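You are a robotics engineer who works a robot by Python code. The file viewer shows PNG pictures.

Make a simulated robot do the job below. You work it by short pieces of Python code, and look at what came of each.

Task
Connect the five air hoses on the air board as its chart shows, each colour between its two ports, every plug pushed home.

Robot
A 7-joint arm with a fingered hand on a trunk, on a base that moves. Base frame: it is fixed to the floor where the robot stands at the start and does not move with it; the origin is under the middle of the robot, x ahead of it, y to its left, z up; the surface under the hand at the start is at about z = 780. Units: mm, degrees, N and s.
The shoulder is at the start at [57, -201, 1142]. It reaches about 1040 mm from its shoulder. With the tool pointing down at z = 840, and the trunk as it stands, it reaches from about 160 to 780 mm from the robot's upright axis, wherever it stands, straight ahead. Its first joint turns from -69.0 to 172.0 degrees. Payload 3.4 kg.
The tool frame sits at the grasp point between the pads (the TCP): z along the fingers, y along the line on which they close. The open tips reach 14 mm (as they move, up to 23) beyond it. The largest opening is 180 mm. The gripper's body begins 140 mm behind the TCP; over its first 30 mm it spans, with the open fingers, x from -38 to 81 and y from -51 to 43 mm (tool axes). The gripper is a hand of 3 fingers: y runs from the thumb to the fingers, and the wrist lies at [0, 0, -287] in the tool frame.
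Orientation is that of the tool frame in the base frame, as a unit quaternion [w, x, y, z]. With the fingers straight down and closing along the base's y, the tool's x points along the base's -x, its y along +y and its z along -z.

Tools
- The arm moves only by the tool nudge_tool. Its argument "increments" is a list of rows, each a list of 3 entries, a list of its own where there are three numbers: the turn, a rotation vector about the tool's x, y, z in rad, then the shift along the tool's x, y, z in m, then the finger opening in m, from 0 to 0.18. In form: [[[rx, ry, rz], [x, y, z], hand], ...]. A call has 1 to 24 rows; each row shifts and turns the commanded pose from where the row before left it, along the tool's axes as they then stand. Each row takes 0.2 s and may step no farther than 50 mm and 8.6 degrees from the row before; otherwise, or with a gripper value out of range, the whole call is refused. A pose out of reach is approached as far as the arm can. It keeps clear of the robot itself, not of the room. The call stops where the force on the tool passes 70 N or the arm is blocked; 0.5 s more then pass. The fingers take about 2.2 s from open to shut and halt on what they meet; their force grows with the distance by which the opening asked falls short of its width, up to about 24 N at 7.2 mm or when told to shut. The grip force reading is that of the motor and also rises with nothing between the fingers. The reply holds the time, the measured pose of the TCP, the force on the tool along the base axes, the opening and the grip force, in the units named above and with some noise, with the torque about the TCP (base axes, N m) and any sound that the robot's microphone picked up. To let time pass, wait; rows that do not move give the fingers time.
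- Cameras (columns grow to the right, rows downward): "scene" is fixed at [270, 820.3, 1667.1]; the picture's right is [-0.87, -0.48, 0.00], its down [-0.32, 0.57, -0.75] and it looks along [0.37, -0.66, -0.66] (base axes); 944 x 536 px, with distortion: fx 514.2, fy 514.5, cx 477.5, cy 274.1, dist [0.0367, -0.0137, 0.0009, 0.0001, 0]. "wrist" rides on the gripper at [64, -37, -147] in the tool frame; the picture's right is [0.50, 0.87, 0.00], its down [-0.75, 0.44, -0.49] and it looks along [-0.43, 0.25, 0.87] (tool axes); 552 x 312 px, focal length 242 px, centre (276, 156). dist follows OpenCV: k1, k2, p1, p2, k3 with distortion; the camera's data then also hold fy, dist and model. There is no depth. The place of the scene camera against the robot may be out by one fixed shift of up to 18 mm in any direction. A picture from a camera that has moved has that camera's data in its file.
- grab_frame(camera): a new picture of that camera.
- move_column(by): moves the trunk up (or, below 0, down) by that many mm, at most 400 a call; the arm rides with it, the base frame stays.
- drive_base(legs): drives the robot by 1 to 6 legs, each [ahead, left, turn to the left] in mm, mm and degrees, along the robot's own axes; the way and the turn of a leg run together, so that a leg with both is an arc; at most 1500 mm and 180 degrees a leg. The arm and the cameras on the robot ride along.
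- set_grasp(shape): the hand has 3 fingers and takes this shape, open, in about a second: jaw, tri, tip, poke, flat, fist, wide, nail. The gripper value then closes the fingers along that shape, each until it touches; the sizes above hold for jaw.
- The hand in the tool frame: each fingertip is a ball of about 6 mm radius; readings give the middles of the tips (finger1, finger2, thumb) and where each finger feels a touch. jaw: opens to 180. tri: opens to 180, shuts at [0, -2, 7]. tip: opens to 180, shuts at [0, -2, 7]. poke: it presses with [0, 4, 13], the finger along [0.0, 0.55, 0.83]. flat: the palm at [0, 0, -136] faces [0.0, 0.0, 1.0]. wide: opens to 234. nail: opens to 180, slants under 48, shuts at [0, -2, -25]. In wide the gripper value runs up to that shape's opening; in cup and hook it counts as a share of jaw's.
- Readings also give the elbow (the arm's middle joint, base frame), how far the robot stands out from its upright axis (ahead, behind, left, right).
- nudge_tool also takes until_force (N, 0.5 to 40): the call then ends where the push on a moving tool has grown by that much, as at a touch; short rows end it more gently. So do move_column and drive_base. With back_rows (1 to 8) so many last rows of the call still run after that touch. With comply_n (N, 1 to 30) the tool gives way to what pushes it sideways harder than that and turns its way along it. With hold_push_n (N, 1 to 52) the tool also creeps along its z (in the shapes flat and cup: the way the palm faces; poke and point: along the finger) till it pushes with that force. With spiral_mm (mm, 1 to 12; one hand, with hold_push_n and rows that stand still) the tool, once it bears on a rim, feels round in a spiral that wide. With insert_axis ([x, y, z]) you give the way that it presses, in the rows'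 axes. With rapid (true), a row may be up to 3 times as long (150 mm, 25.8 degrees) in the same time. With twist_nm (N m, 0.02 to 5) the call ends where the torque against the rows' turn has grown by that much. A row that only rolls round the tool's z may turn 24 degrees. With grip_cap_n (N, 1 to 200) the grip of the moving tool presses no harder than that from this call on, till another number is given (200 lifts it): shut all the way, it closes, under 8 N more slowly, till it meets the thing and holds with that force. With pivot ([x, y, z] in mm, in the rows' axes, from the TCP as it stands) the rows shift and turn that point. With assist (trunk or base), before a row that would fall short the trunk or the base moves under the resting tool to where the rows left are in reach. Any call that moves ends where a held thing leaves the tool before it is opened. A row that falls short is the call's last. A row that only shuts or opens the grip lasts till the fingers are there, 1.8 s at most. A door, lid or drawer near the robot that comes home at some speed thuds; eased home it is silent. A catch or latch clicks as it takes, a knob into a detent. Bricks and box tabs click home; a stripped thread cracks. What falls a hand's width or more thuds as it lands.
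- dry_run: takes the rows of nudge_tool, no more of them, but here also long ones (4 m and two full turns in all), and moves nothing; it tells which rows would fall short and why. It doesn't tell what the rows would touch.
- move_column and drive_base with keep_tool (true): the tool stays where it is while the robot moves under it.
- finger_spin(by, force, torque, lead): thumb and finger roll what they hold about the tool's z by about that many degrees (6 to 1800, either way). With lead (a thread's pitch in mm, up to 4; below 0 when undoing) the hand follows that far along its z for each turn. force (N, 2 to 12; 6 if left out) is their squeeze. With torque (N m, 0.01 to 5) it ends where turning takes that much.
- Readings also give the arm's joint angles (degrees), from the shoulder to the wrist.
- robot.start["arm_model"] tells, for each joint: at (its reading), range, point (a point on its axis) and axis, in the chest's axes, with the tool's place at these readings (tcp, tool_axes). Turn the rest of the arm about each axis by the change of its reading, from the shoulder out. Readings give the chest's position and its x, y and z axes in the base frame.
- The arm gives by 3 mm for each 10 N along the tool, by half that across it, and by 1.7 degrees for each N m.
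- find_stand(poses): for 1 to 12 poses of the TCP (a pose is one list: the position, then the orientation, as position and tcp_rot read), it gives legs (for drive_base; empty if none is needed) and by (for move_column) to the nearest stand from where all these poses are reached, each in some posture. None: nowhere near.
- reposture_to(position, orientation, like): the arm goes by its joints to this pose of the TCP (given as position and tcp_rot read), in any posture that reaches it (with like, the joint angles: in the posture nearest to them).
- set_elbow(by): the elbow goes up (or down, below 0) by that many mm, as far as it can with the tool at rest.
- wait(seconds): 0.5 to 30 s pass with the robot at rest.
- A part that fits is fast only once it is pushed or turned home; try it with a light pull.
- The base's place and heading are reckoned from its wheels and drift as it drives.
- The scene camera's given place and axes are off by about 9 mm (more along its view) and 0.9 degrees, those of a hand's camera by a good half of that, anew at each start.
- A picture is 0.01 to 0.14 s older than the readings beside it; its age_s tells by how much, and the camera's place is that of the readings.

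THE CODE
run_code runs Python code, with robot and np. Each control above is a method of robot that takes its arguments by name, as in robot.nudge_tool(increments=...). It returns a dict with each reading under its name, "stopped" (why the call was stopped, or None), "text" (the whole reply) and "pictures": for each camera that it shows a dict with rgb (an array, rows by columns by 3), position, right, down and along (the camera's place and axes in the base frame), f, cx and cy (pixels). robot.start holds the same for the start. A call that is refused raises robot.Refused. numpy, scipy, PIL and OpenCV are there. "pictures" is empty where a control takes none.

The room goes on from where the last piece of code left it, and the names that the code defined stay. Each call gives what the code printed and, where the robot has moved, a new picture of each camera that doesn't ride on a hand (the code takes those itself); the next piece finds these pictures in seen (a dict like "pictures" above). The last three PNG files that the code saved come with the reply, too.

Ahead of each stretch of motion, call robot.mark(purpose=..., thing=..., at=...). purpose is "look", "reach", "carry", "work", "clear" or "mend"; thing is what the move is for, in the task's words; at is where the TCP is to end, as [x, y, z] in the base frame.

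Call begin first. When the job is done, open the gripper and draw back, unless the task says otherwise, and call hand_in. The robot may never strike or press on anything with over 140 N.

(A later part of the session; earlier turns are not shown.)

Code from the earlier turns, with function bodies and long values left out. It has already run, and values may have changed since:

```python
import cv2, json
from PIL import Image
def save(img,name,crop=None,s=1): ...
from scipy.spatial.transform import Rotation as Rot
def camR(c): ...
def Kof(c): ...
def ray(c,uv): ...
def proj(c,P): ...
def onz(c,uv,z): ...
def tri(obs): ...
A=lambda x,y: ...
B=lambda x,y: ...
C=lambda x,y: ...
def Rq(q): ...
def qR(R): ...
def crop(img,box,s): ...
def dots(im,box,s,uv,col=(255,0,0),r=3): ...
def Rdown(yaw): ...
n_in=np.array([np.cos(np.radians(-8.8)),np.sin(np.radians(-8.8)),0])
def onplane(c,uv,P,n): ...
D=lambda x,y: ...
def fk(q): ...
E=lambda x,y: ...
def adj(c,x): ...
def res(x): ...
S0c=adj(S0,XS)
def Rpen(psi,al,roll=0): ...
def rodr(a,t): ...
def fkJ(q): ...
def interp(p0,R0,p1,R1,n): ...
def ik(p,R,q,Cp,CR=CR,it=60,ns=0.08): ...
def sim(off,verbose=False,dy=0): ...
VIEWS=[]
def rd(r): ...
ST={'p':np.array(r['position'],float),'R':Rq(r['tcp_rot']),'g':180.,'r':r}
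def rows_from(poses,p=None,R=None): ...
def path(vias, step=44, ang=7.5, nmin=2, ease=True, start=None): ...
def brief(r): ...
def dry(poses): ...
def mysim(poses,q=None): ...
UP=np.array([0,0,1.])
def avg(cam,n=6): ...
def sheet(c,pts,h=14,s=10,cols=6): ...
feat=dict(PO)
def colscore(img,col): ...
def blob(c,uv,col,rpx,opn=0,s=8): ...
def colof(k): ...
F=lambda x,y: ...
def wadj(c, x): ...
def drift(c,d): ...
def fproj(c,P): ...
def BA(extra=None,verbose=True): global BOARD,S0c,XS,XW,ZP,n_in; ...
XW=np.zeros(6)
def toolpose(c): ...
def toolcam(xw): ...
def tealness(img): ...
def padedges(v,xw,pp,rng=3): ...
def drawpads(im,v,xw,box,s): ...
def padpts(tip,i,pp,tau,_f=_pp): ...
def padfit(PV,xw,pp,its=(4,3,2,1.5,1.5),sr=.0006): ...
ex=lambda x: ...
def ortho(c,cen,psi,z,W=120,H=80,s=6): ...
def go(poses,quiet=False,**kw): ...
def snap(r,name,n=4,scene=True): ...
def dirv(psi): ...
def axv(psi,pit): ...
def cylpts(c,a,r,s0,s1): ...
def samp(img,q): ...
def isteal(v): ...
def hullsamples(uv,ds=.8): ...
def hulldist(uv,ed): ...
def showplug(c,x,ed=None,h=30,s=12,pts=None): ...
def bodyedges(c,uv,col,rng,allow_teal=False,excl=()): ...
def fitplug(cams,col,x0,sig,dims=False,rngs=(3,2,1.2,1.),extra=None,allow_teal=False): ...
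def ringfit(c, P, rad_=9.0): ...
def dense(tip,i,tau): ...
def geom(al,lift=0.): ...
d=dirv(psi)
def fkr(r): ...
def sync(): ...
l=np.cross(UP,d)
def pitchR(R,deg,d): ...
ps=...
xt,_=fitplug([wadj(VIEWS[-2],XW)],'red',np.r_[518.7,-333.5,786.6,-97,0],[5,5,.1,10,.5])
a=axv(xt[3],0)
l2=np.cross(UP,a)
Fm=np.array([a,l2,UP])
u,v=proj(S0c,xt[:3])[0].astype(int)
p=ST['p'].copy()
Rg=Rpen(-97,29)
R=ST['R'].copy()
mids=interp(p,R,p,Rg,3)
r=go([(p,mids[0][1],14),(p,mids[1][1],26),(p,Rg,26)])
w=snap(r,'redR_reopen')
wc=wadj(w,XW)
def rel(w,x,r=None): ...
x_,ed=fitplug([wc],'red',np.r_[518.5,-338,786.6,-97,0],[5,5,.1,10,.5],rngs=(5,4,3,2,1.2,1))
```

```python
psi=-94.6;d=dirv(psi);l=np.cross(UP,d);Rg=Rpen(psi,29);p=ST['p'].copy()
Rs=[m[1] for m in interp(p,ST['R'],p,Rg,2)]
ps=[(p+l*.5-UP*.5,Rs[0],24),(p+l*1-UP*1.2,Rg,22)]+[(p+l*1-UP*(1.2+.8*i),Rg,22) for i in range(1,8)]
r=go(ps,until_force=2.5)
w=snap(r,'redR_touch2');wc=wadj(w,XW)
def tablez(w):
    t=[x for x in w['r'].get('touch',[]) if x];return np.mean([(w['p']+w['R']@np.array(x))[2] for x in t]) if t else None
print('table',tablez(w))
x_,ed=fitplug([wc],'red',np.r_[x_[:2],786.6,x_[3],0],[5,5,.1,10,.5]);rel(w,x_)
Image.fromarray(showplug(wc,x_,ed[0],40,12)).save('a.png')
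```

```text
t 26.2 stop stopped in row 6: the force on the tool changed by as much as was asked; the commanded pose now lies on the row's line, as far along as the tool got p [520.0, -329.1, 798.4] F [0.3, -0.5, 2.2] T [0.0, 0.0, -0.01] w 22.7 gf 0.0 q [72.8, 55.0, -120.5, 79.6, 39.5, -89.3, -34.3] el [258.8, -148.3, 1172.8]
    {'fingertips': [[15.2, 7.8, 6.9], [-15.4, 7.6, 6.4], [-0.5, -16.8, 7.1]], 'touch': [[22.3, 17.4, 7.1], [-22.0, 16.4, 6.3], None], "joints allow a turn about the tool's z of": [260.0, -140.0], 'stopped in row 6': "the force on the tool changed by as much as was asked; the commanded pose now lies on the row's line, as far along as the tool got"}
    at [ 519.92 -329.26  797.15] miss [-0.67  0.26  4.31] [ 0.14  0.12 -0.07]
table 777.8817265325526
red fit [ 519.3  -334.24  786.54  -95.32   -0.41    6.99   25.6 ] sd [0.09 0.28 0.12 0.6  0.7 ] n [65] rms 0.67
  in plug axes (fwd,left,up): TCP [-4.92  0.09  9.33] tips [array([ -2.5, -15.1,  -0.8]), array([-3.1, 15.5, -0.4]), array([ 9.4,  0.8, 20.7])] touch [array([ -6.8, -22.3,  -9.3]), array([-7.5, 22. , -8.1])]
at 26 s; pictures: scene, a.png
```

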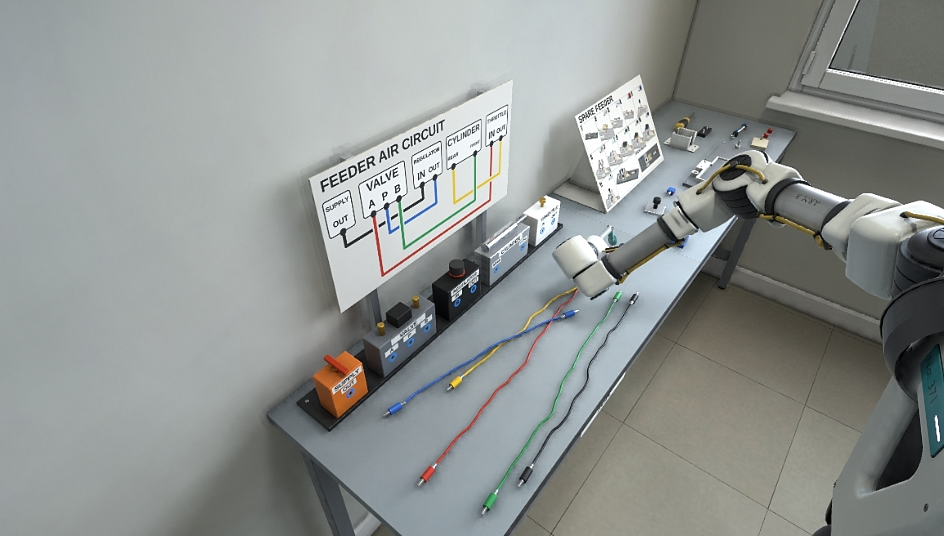

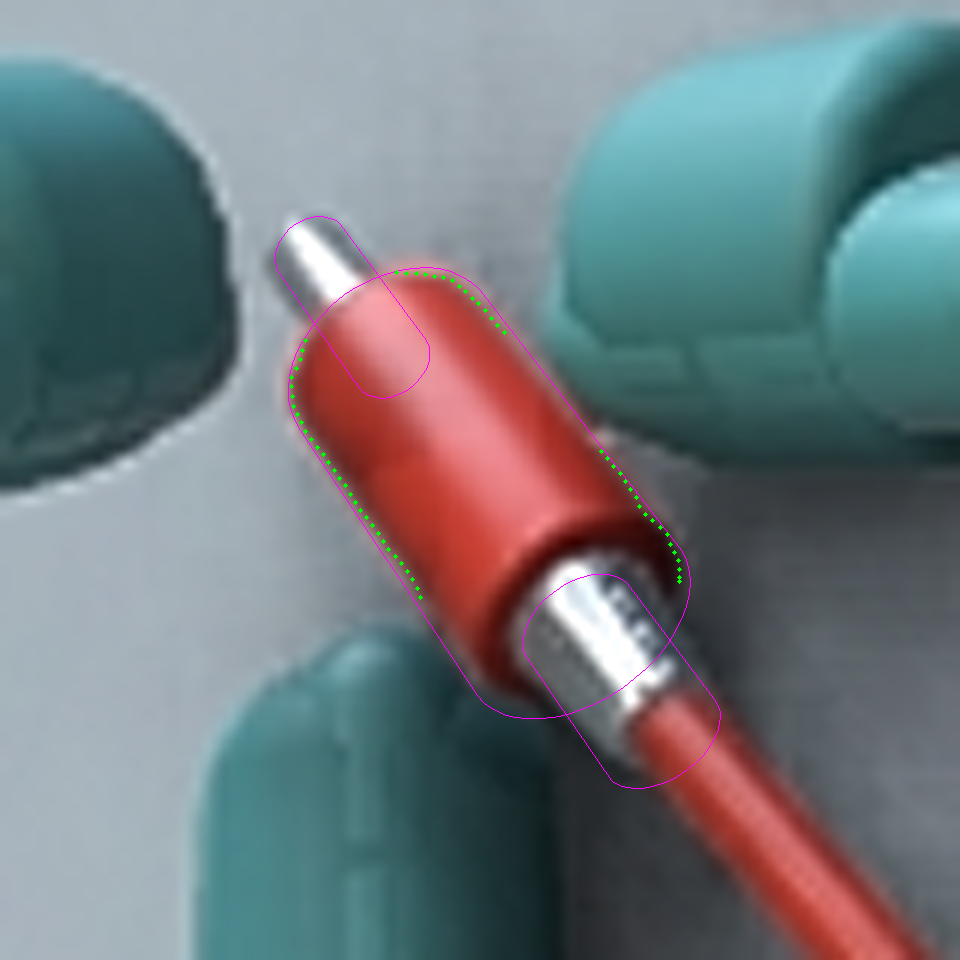

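```python
x_,ed=fitplug([wc],'red',np.r_[x_[:2],tablez(w)+7,x_[3],0],[5,5,.1,10,.5]);rel(w,x_)
p=ST['p'].copy();R=ST['R'].copy()
ps=[(p+l*.5-UP*1.0,R,22),(p+l*.8-UP*1.6,R,15),(p+l*.8-UP*1.6,R,15),(p+l*.8-UP*1.6,R,15)]
r=go(ps)
w=snap(r,'redR_pinch');wc=wadj(w,XW)
x_,ed=fitplug([wc],'red',x_,[5,5,1.5,10,3],allow_teal=True);rel(w,x_)
Image.fromarray(showplug(wc,x_,ed[0],40,12)).save('a.png')
```

```text
red fit [ 519.98 -336.42  784.85  -94.88   -0.21    6.99   25.6 ] sd [0.08 0.25 0.11 0.52 0.54] n [65] rms 0.44
  in plug axes (fwd,left,up): TCP [-7.01 -0.75 11.03] tips [array([ -4.7, -16. ,   0.9]), array([-5.1, 14.6,  1.3]), array([ 7.3, -0.2, 22.3])] touch [array([ -9.1, -23.1,  -7.6]), array([-9.5, 21.2, -6.4])]
t 28.1 stop stopped in row 4: the held thing left the tool; the commanded pose is now the measured one p [520.5, -328.7, 797.9] F [0.0, -0.7, 1.2] T [-0.02, -0.01, 0.01] w 16.0 gf 0.0 q [72.8, 54.8, -120.4, 79.3, 39.5, -89.3, -34.4] el [258.8, -144.2, 1168.4]
    {'mean force': [-0.27, 0.15, 3.46], 'fingertips': [[12.8, 7.9, 7.8], [-13.0, 8.1, 8.1], [0.1, -14.2, 7.2]], 'touch': [[16.7, 14.0, 7.9], [-16.4, 14.9, 7.5], None], "joints allow a turn about the tool's z of": [260.0, -140.0], 'stopped in row 4': 'the held thing left the tool; the commanded pose is now the measured one'}
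    at [ 521.15 -329.42  797.71] miss [ 0.44 -0.1   2.15] [ 0.02 -0.   -0.01]
red fit [ 522.65 -340.34  784.36  -95.91    2.71    7.     25.6 ] sd [0.35 0.85 0.77 0.93 1.7 ] n [95] rms 0.95
  in plug axes (fwd,left,up): TCP [-9.42 -1.9  13.61] tips [array([ -6.7, -14.6,   2.8]), array([-7.1, 11.1,  2.5]), array([ 4.2, -1.7, 21.9])] touch [array([ -9.7, -18.6,  -2.4]), array([-11.3,  14.5,  -3. ])]
at 28 s; pictures: scene, a.png
```

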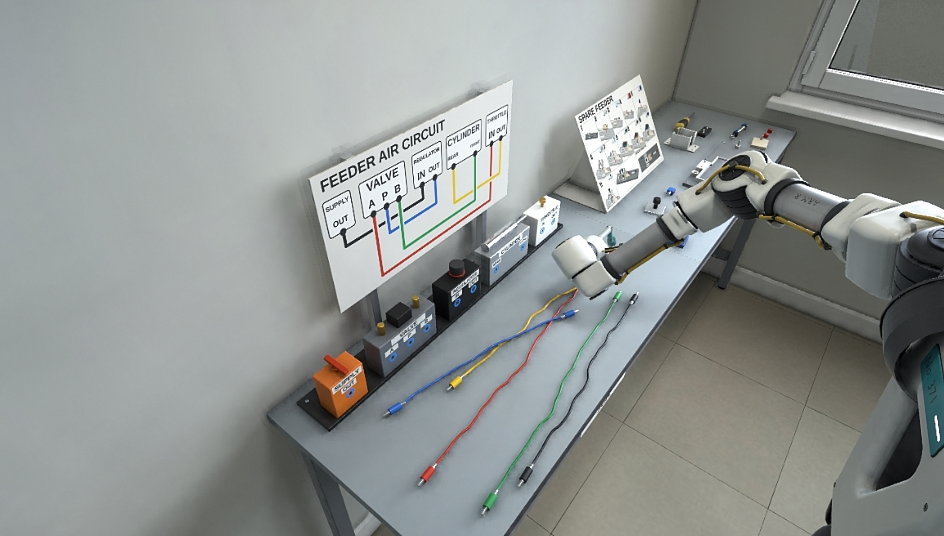

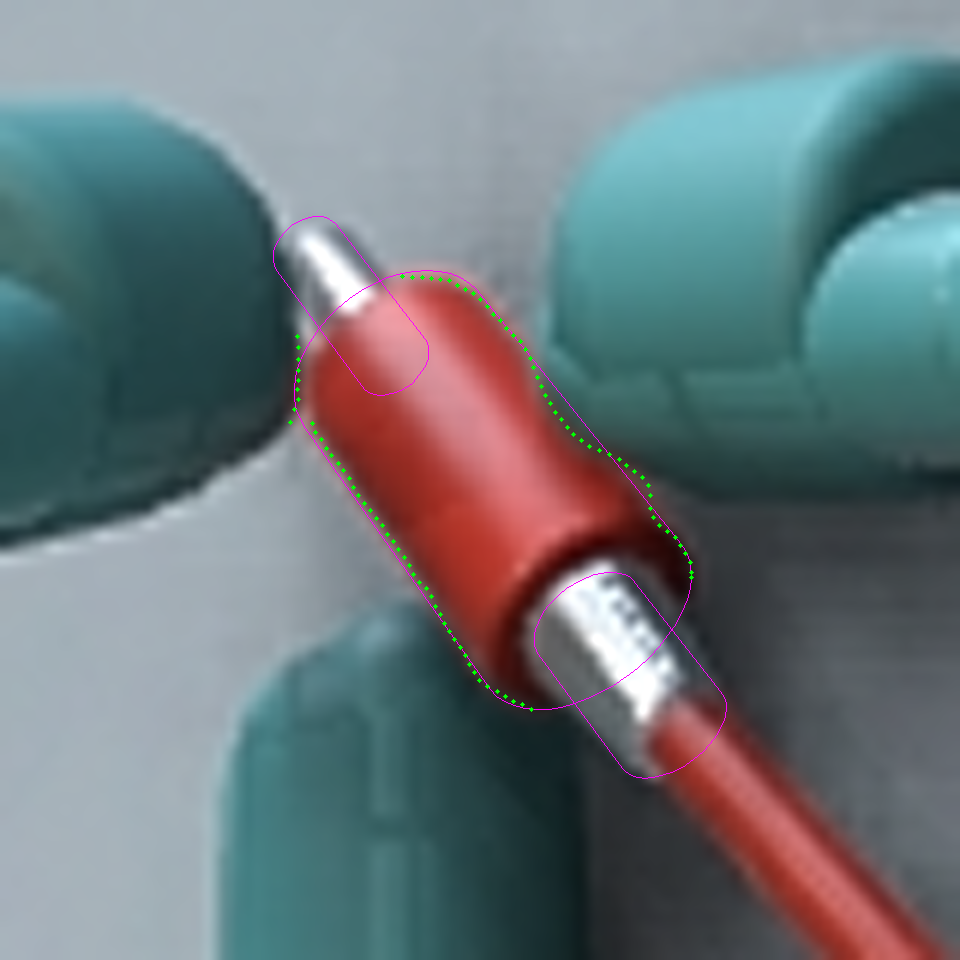

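```python
p=ST['p'].copy();R=ST['R'].copy()
ps=[(p-UP*.7,R,11),(p-UP*.7,R,11),(p-UP*.7,R,11)]
r=go(ps)
w=snap(r,'redR_pinch2');wc=wadj(w,XW)
x_,ed=fitplug([wc],'red',np.r_[520.5,-337,785.5,-95,0],[5,5,1.,10,3]);rel(w,x_)
Image.fromarray(showplug(wc,x_,ed[0],40,12)).save('a.png')
```

```text
t 29.7 stop stopped in row 3: the held thing left the tool; the commanded pose is now the measured one p [521.1, -329.8, 799.8] F [-0.5, -0.3, 2.2] T [-0.04, -0.02, 0.0] w 11.3 gf 0.0 q [72.9, 55.0, -120.3, 79.6, 39.5, -89.6, -34.5] el [261.1, -144.3, 1169.4]
    {'mean force': [0.24, -0.45, 3.95], 'fingertips': [[12.6, 6.4, 7.8], [-11.7, 7.5, 7.0], [-0.3, -11.9, 7.0]], 'touch': [[7.1, 8.1, 7.6], [-6.7, 9.0, 8.8], None], "joints allow a turn about the tool's z of": [260.0, -140.0], 'stopped in row 3': 'the held thing left the tool; the commanded pose is now the measured one'}
    at [ 521.4  -329.38  799.39] miss [0.25 0.05 2.38] [-0.02  0.06 -0.02]
red fit [ 521.95 -338.17  784.92  -93.23   -1.11    7.     25.6 ] sd [0.45 1.2  1.01 1.28 2.01] n [32] rms 0.35
  in plug axes (fwd,left,up): TCP [-9.46 -0.76 13.87] tips [array([ -5.9, -13.5,   4.6]), array([-6.5, 10.8,  3.9]), array([ 2.3, -0.8, 21.1])] touch [array([-6.7, -8. ,  3.2]), array([-5.7,  5.8,  1.8])]
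at 30 s; pictures: scene, a.png
```

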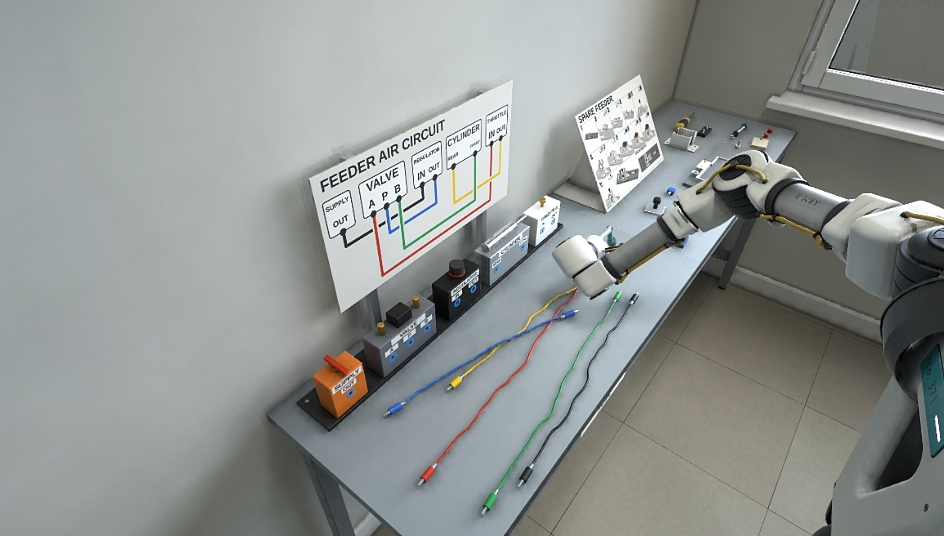

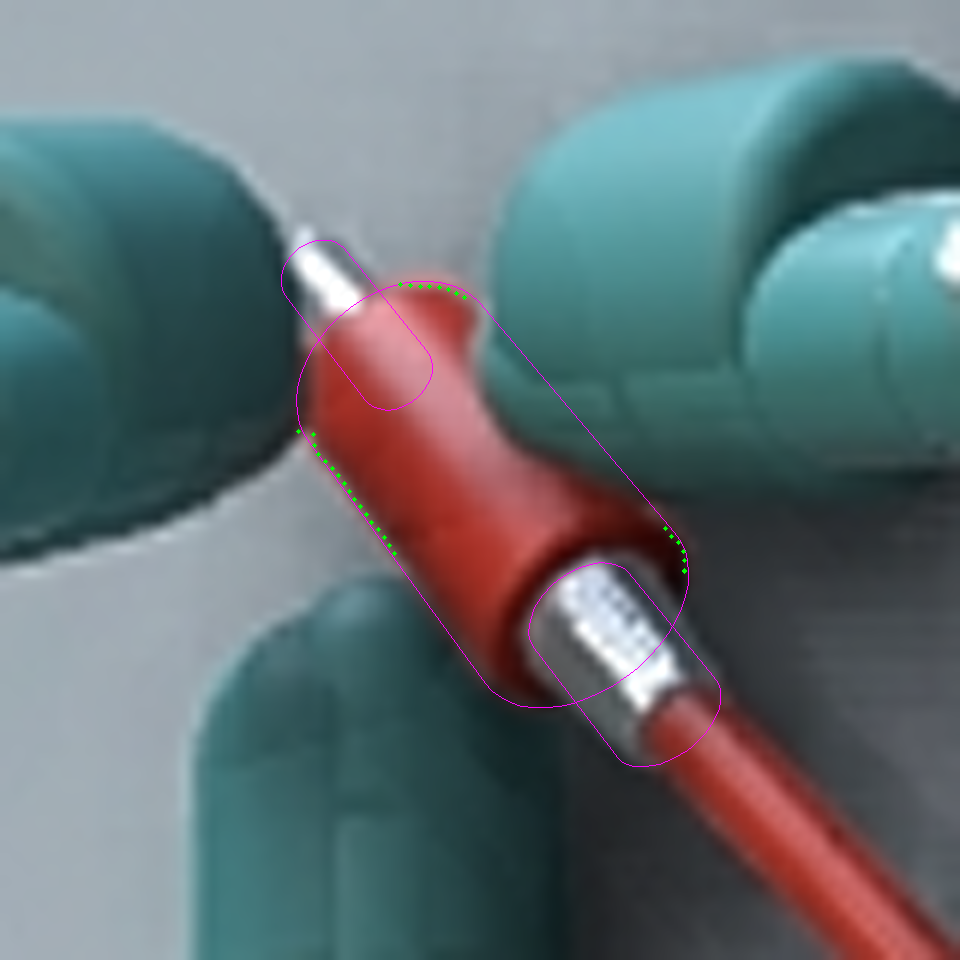

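```python
VD={v['name']:v for v in VIEWS};box=(245,95,335,185);s=8;tiles=[]
for nm in('redR_reopen','redR_touch2','redR_pinch','redR_pinch2'):
    v=VD[nm];im=crop(v['rgb'],box,s);tc=toolcam(XW)
    for t in v['r']['fingertips']:
        uv=fproj(tc,np.array(t))[0];z=(np.array(t)-tc['position'])@tc['along'];cv2.circle(im,tuple(int(a) for a in((uv-box[:2]+.5)*s)),int(6*241.7/z*s),(255,255,0),1)
    for g in range(0,720,80): cv2.line(im,(g,0),(g,720),(255,255,255),1);cv2.line(im,(0,g),(720,g),(255,255,255),1)
    cv2.putText(im,nm,(5,20),0,.7,(0,0,0),2);tiles.append(im)
Image.fromarray(np.vstack([np.hstack(tiles[:2]),np.hstack(tiles[2:])])).save('a.png')
# how far the background moved
for a,b in(('redR_touch2','redR_pinch'),('redR_pinch','redR_pinch2')):
    for bx in((170,230,215,300),(195,5,240,50)):
        g=lambda v:cv2.cvtColor(VD[v]['rgb'],cv2.COLOR_RGB2GRAY).astype(np.float32)[bx[1]:bx[3],bx[0]:bx[2]]
        M=np.eye(2,3,dtype=np.float32);cv2.findTransformECC(g(a),g(b),M,cv2.MOTION_TRANSLATION);print(a,b,M[:,2])
save(w['rgb'],'b.png',None,2.5)
```

```text
redR_touch2 redR_pinch [ 0.28 -1.02]
redR_touch2 redR_pinch [ 0.46 -1.38]
redR_pinch redR_pinch2 [1.13 0.04]
redR_pinch redR_pinch2 [0.77 1.15]
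at 30 s; pictures: a.png, b.png
```

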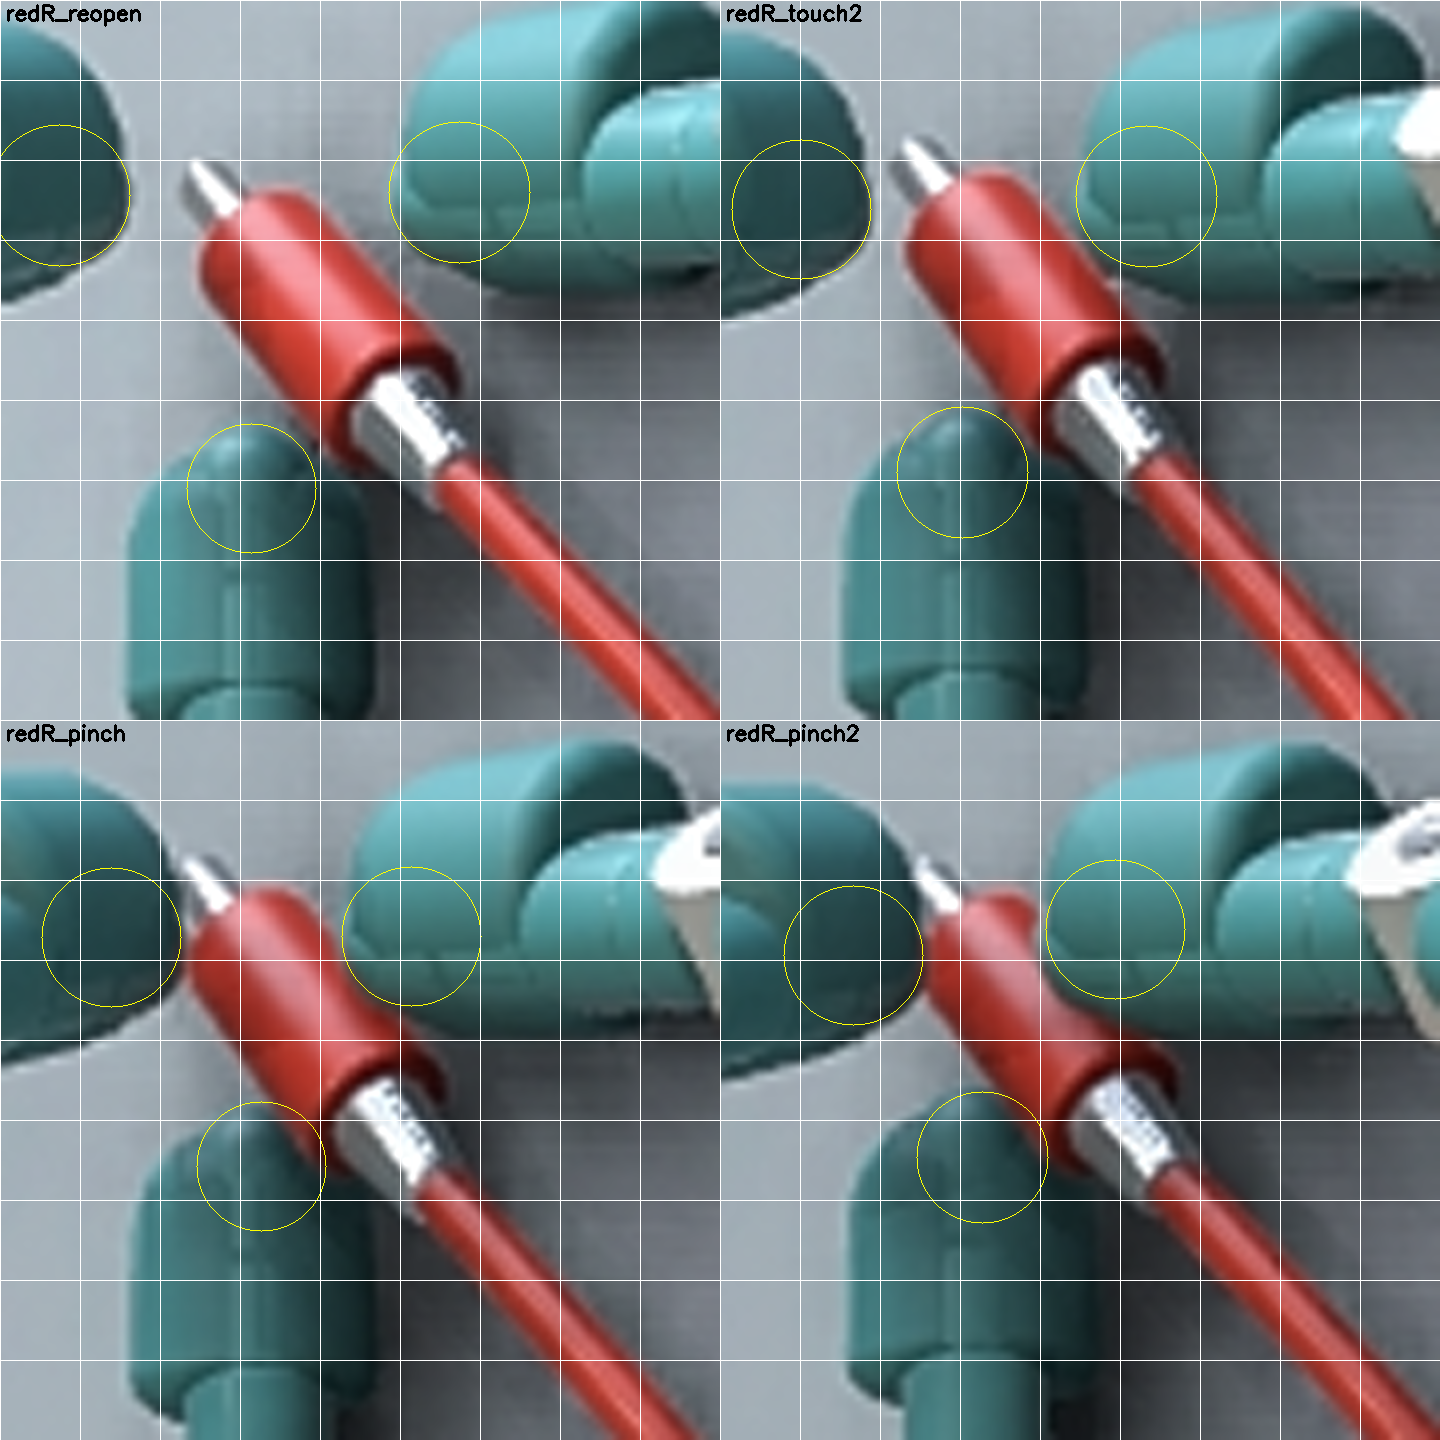

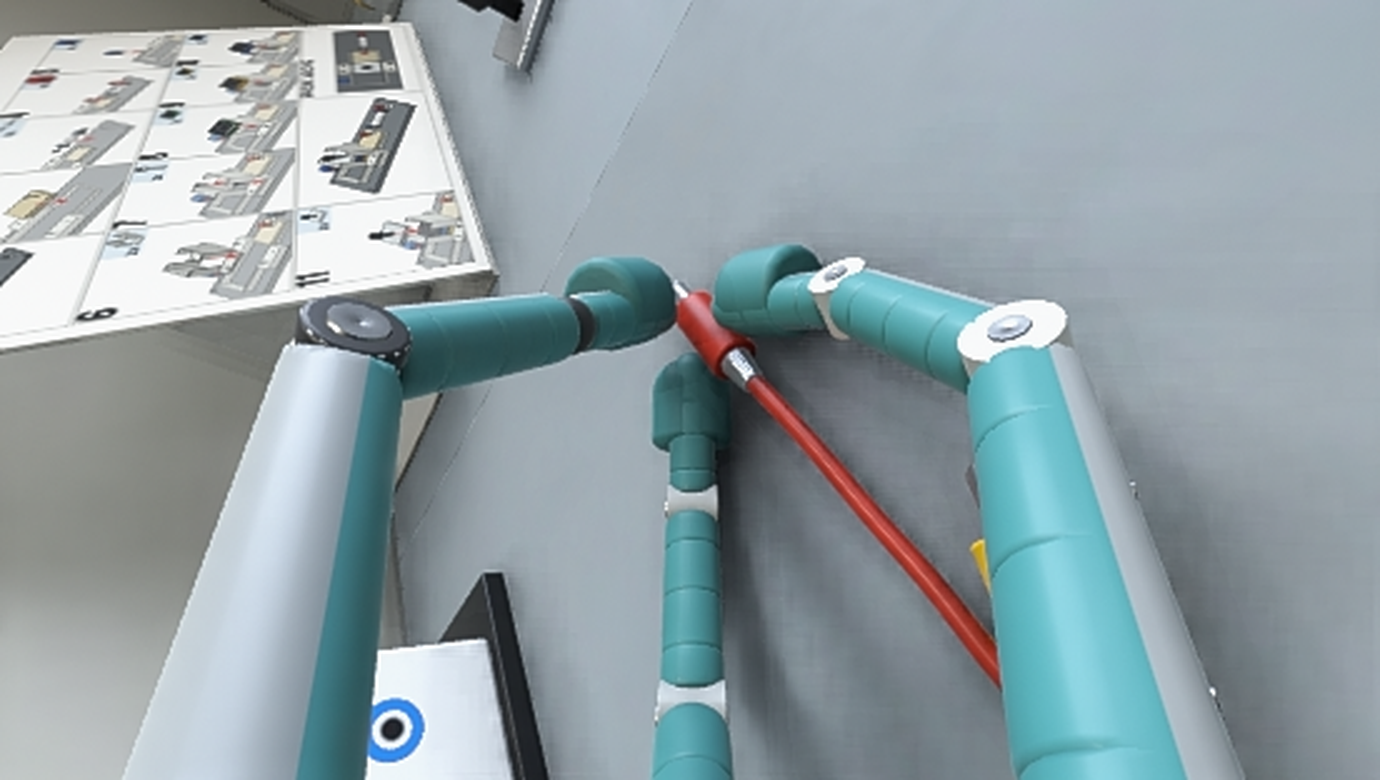

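```python
def bgshift(a,b,bx=(170,230,215,300)):
    g=lambda v:cv2.cvtColor(v['rgb'],cv2.COLOR_RGB2GRAY).astype(np.float32)[bx[1]:bx[3],bx[0]:bx[2]]
    M=np.eye(2,3,dtype=np.float32);cv2.findTransformECC(g(a),g(b),M,cv2.MOTION_TRANSLATION);return M[:,2]
def quad(vs,name='a.png',box=(245,95,335,185),s=8):
    tiles=[]
    for v in vs:
        im=crop(v['rgb'],box,s);H,W=im.shape[:2]
        for g in range(0,max(H,W),10*s): cv2.line(im,(g,0),(g,H),(255,255,255),1);cv2.line(im,(0,g),(W,g),(255,255,255),1)
        cv2.putText(im,v['name'],(5,20),0,.7,(0,0,0),2);tiles.append(im)
    while len(tiles)%2: tiles.append(tiles[0]*0)
    Image.fromarray(np.vstack([np.hstack(tiles[i:i+2]) for i in range(0,len(tiles),2)])).save(name)
vs=[w]
for i in range(2):
    p=ST['p'].copy();R=ST['R'].copy()
    r=go([(p-UP*1.5,R,11),(p-UP*1.5,R,11),(p-UP*1.5,R,11)])
    vs.append(snap(r,f'push{i}',scene=False));print('bg',bgshift(vs[-2],vs[-1]))
quad(vs)
```

```text
t 31.0 stop None p [521.4, -329.4, 797.1] F [-0.3, -0.1, 1.2] T [0.04, 0.02, -0.02] w 12.1 gf 0.1 q [72.6, 54.7, -120.3, 79.2, 39.5, -89.3, -34.4] el [261.5, -139.2, 1168.8]
    {'mean force': [-0.52, -0.09, 1.69], 'fingertips': [[10.8, 7.2, 7.3], [-13.1, 4.7, 7.2], [-0.3, -11.9, 7.0]], 'touch': [[9.7, 9.5, 6.7], [-6.3, 6.2, 7.0], None], "joints allow a turn about the tool's z of": [260.0, -140.0]}
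    at [ 521.54 -328.77  796.51] miss [ 0.14  0.6  -1.38] [ 0.   -0.02  0.05]
bg [-2.3  -0.24]
t 32.1 stop None p [520.4, -328.9, 795.4] F [0.1, -0.1, 2.6] T [-0.01, 0.04, -0.01] w 10.3 gf 0.1 q [72.6, 54.7, -120.3, 79.3, 39.5, -89.4, -34.3] el [260.3, -141.1, 1166.5]
    {'mean force': [0.05, 0.26, 1.47], 'fingertips': [[10.8, 6.0, 8.4], [-12.3, 5.7, 8.2], [-0.3, -11.9, 7.0]], 'touch': [[8.6, 7.1, 7.4], [-8.7, 6.3, 8.4], None], "joints allow a turn about the tool's z of": [260.0, -140.0]}
    at [ 521.14 -328.62  795.47] miss [-0.4   0.16  0.46] [ 0.03 -0.02  0.  ]
bg [-0.71 -0.21]
at 32 s; pictures: scene, a.png
```

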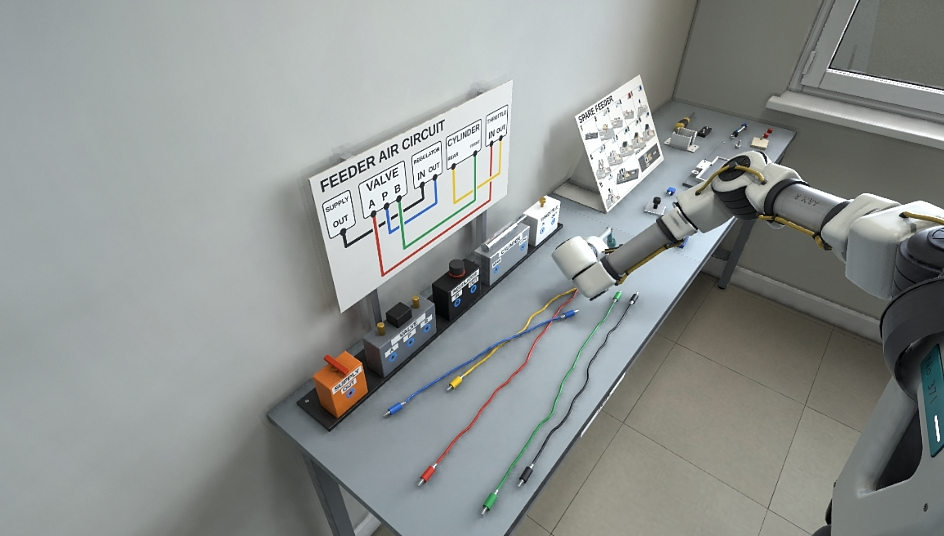

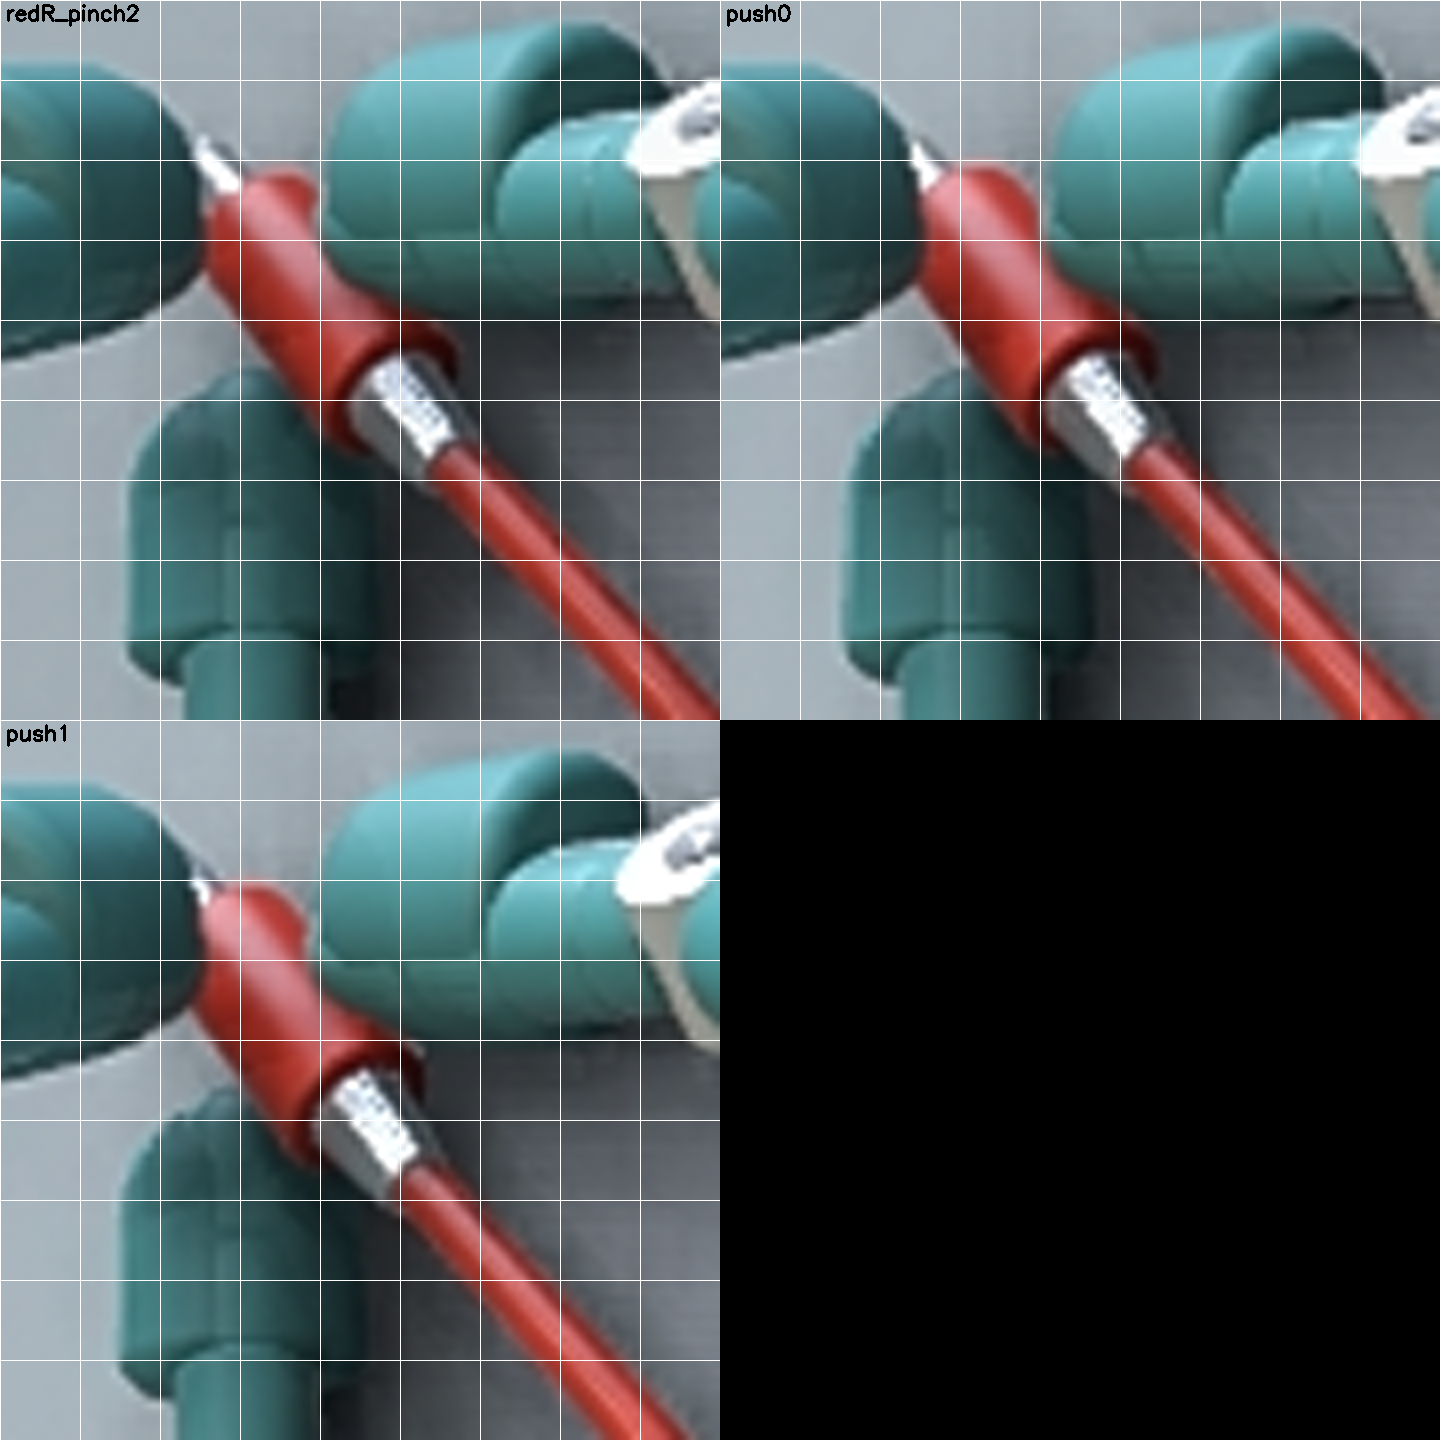

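```python
p=ST['p'].copy();R=ST['R'].copy()
r=go([(p-UP*1.5,R,11),(p-UP*3,R,11),(p-UP*3,R,11),(p-UP*3,R,11),(p-UP*3,R,11)])
vs.append(snap(r,'push2',scene=False));print('bg',bgshift(vs[-2],vs[-1]))
quad(vs[2:])
w=vs[-1];wc=wadj(w,XW)
x_,ed=fitplug([wc],'red',np.r_[520.5,-337,785.5,-95,0],[5,5,1.,10,3]);rel(w,x_)
```

```text
t 33.6 stop None p [520.1, -328.3, 795.6] F [0.5, 0.3, 5.5] T [0.05, -0.02, -0.02] w 11.4 gf 0.1 q [72.4, 54.6, -120.2, 79.0, 39.5, -89.2, -34.2] el [261.2, -147.7, 1165.8]
    {'mean force': [0.65, 0.53, 4.56], 'fingertips': [[11.2, 5.1, 6.8], [-11.0, 5.8, 6.8], [-0.3, -11.9, 7.0]], 'touch': [[10.0, 7.9, 7.7], [-10.4, 6.7, 6.8], None], "joints allow a turn about the tool's z of": [260.0, -140.0]}
    at [ 520.92 -327.86  795.32] miss [-0.22  0.75  2.85] [-0.13 -0.01 -0.1 ]
bg [-0.62  0.39]
red fit [ 522.15 -337.07  785.07  -94.14   -0.47    7.     25.6 ] sd [0.45 1.01 0.88 1.51 1.92] n [34] rms 0.73
  in plug axes (fwd,left,up): TCP [-9.67 -1.1   9.88] tips [array([ -6.3, -12.3,   2.2]), array([-6.4,  9.9,  1.5]), array([ 2.2, -0.9, 17. ])] touch [array([ -6.8, -11.1,  -0.7]), array([-6.8,  9.3,  0.7])]
at 34 s; pictures: scene, a.png
```

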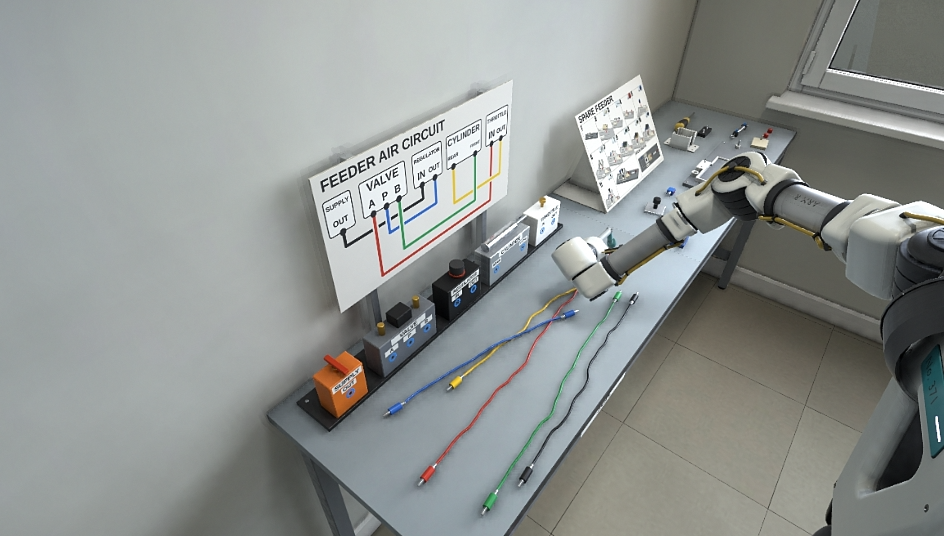

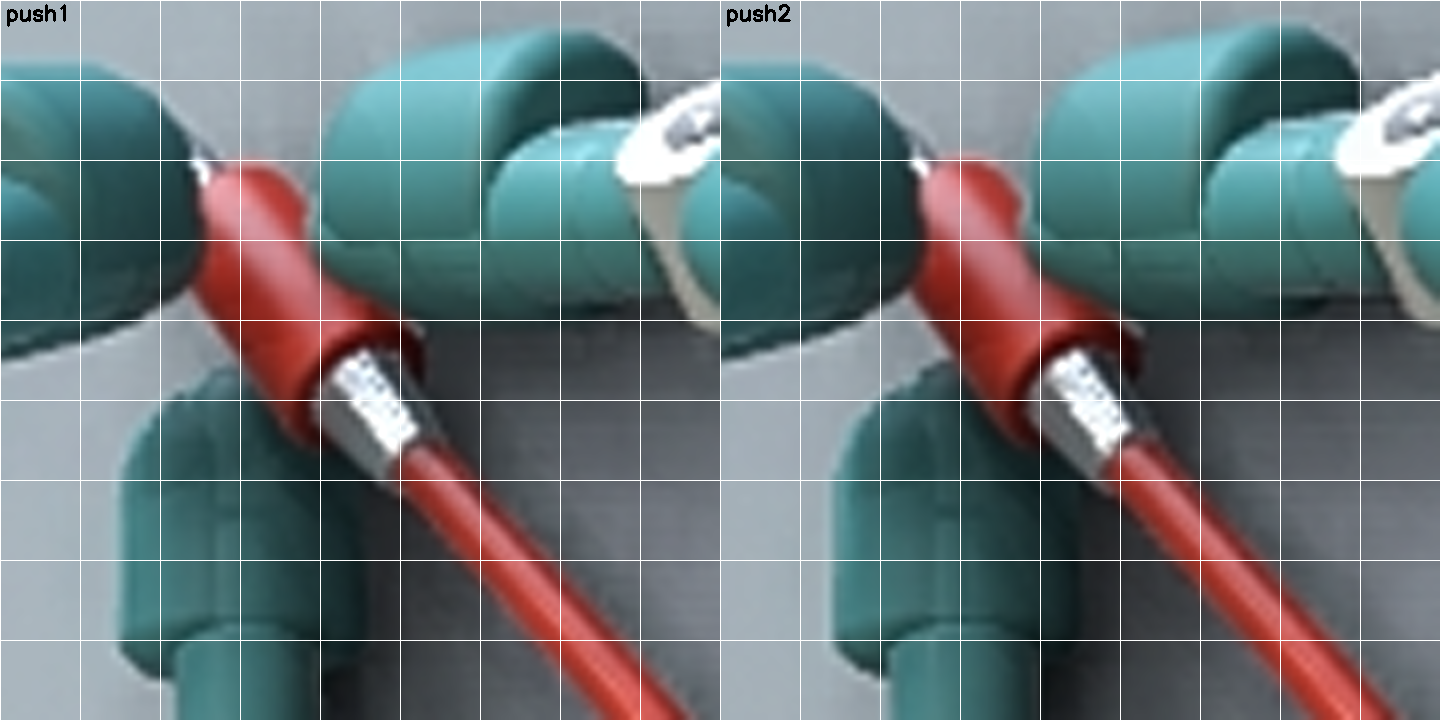

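```python
robot.mark(purpose='carry',thing='red hose, right plug',at=[520,-328,808])
p=ST['p'].copy();R=ST['R'].copy()
r=go([(p+UP*4,R,11),(p+UP*10,R,11),(p+UP*15,R,11)])
vs.append(snap(r,'lift',scene=False))
r=robot.wait(seconds=1.5);brief(r);ST['r']=r
vs.append(snap(r,'lift+1.5s',scene=False))
quad(vs[3:])
```

```text
t 34.8 stop None p [520.3, -328.9, 808.0] F [0.9, 0.0, 0.5] T [0.0, 0.02, 0.0] w 11.4 gf 0.2 q [73.5, 55.9, -119.8, 81.1, 39.2, -90.5, -34.9] el [255.2, -146.0, 1174.8]
    {'fingertips': [[11.7, 8.2, 8.0], [-10.1, 7.4, 7.5], [-0.3, -11.9, 7.0]], 'touch': [[8.2, 8.1, 8.1], [-6.4, 7.8, 7.4], None], "joints allow a turn about the tool's z of": [260.0, -140.0]}
    at [ 520.38 -328.95  807.24] miss [-0.55 -1.09 -3.08] [ 0.09 -0.05 -0.01]
t 37.2 stop None p [520.4, -329.0, 808.2] F [0.9, 0.7, -0.4] T [0.01, 0.02, 0.0] w 10.6 gf 0.0 q [73.5, 55.9, -119.8, 81.1, 39.2, -90.5, -34.9] el [255.2, -146.0, 1174.8]
    {'mean force': [-0.05, 0.08, -0.01], 'fingertips': [[11.0, 6.2, 8.0], [-10.8, 5.1, 8.2], [-0.3, -11.9, 7.0]], 'touch': [[7.4, 5.5, 7.1], [-6.7, 5.8, 7.6], None]}
at 37 s; pictures: scene, a.png
```

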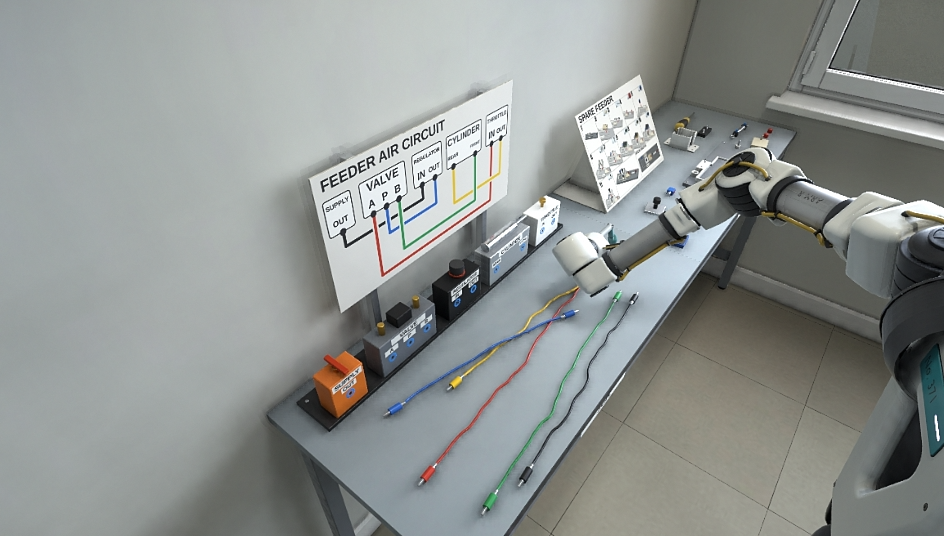

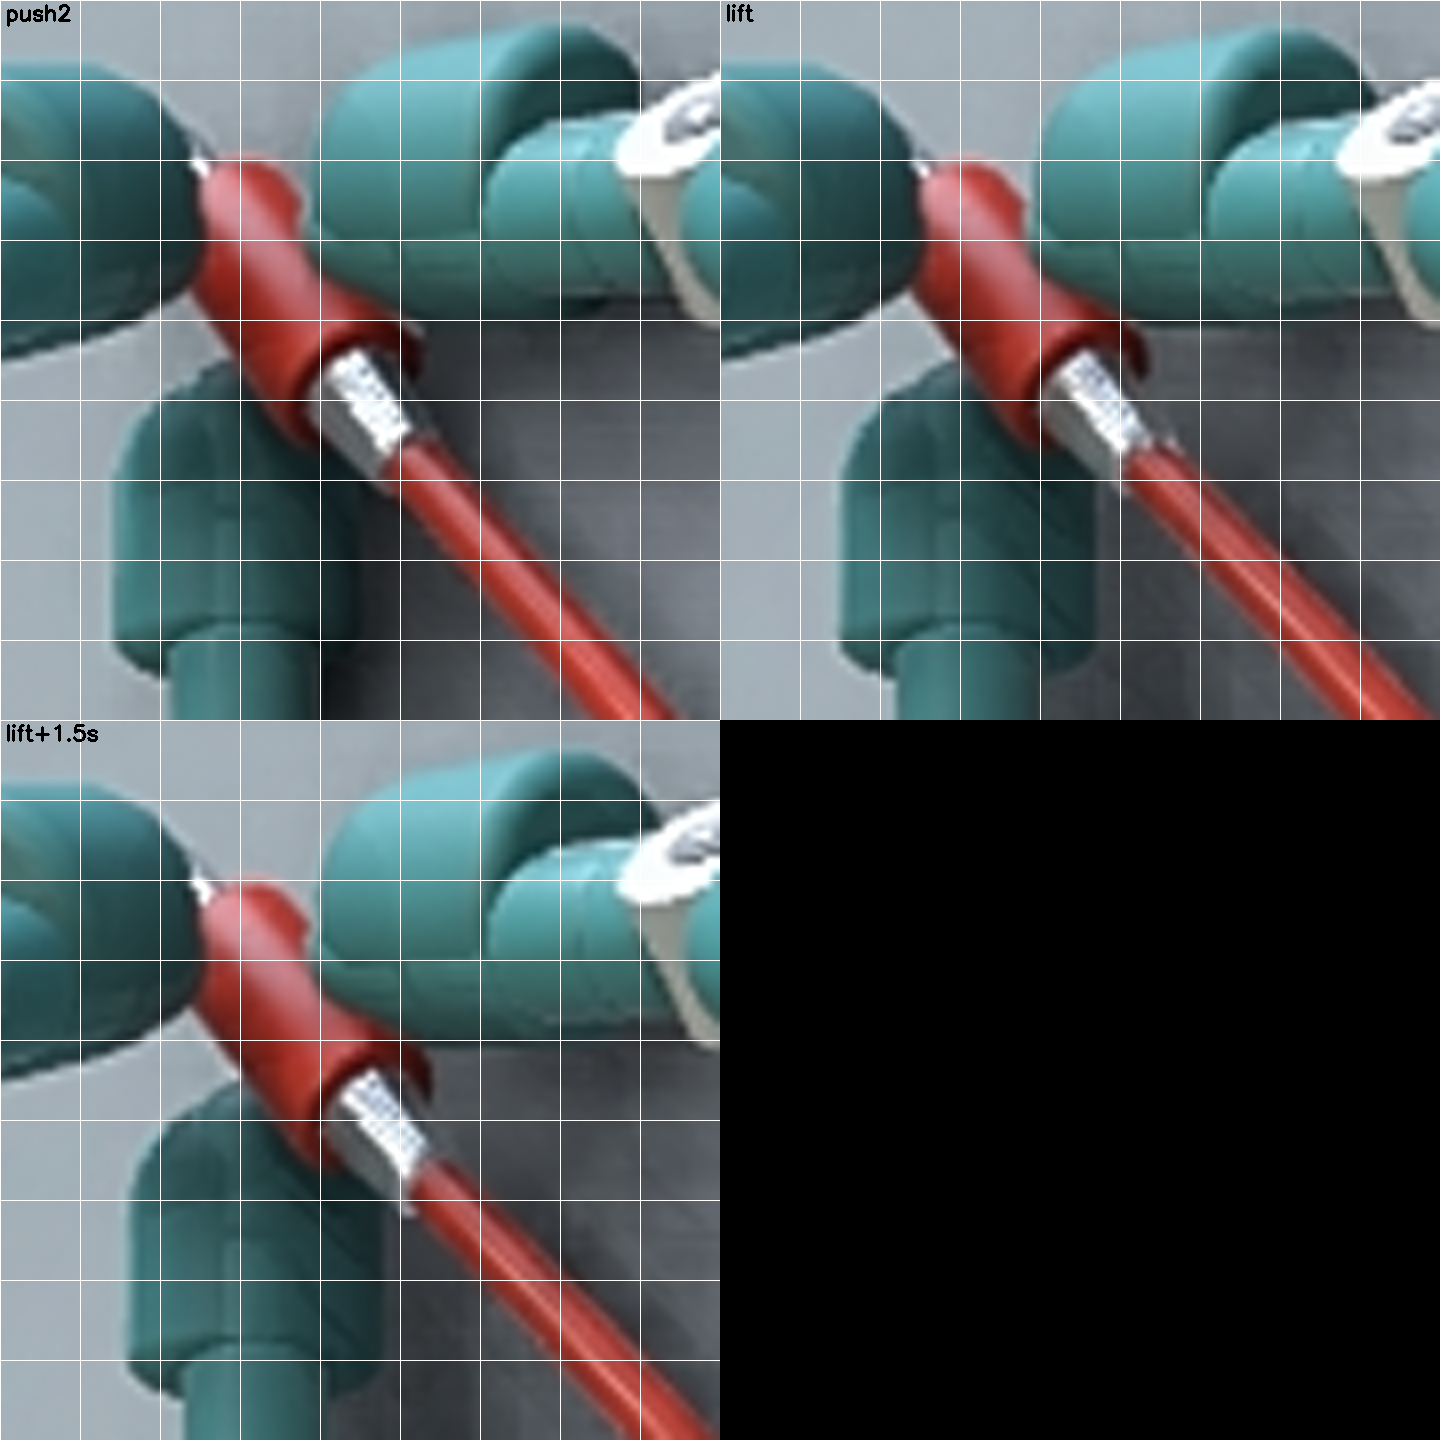

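```python
PSI_IN=np.degrees(BOARD[1]);Ri=Rpen(PSI_IN,29)
pre=feat['tin']-n_in*52+UP*9
robot.mark(purpose='carry',thing='red hose plug to throttle IN',at=[float(v) for v in pre])
P=path([(np.array([545,-318,838.]),Rpen(-72,29),11),(pre-n_in*25+UP*3,Rpen(PSI_IN-10,29),11),(pre,Ri,11)],step=25,ang=7)
dry(P)
r=go(P)
w=snap(r,'redR_port');wc=wadj(w,XW)
save(w['rgb'],'a.png',None,2.5)
quad([vs[-1],w],'b.png',(235,75,335,185),7)
u,v=proj(S0c,w['p'])[0].astype(int);save(w['S']['rgb'],'c.png',(u-60,v-50,u+70,v+70),8)
```

```text
14 rows; every row is in reach
fingertips at the last pose, as now bent (base frame): [[651.0, -281.0, 828.0], [654.0, -260.0, 828.0], [660.0, -272.0, 845.0]]
t 40.9 stop None p [649.5, -272.4, 835.8] F [-1.3, -0.9, -0.7] T [-0.02, 0.01, 0.0] w 11.4 gf 0.0 q [67.8, 78.7, -107.4, 71.4, -87.1, -11.1, 5.9] el [127.9, -219.7, 1210.4]
    {'fingertips': [[9.8, 7.2, 7.1], [-11.2, 5.7, 6.6], [-0.3, -11.9, 7.0]], 'touch': [[5.9, 6.1, 6.8], [-6.8, 6.3, 6.7], None], "joints allow a turn about the tool's z of": [160.0, -180.0]}
    at [ 649.87 -272.54  835.35] miss [ 1.11 -2.39 -1.26] [0.14 0.06 0.18]
at 47 s; pictures: scene, a.png, b.png, c.png
```

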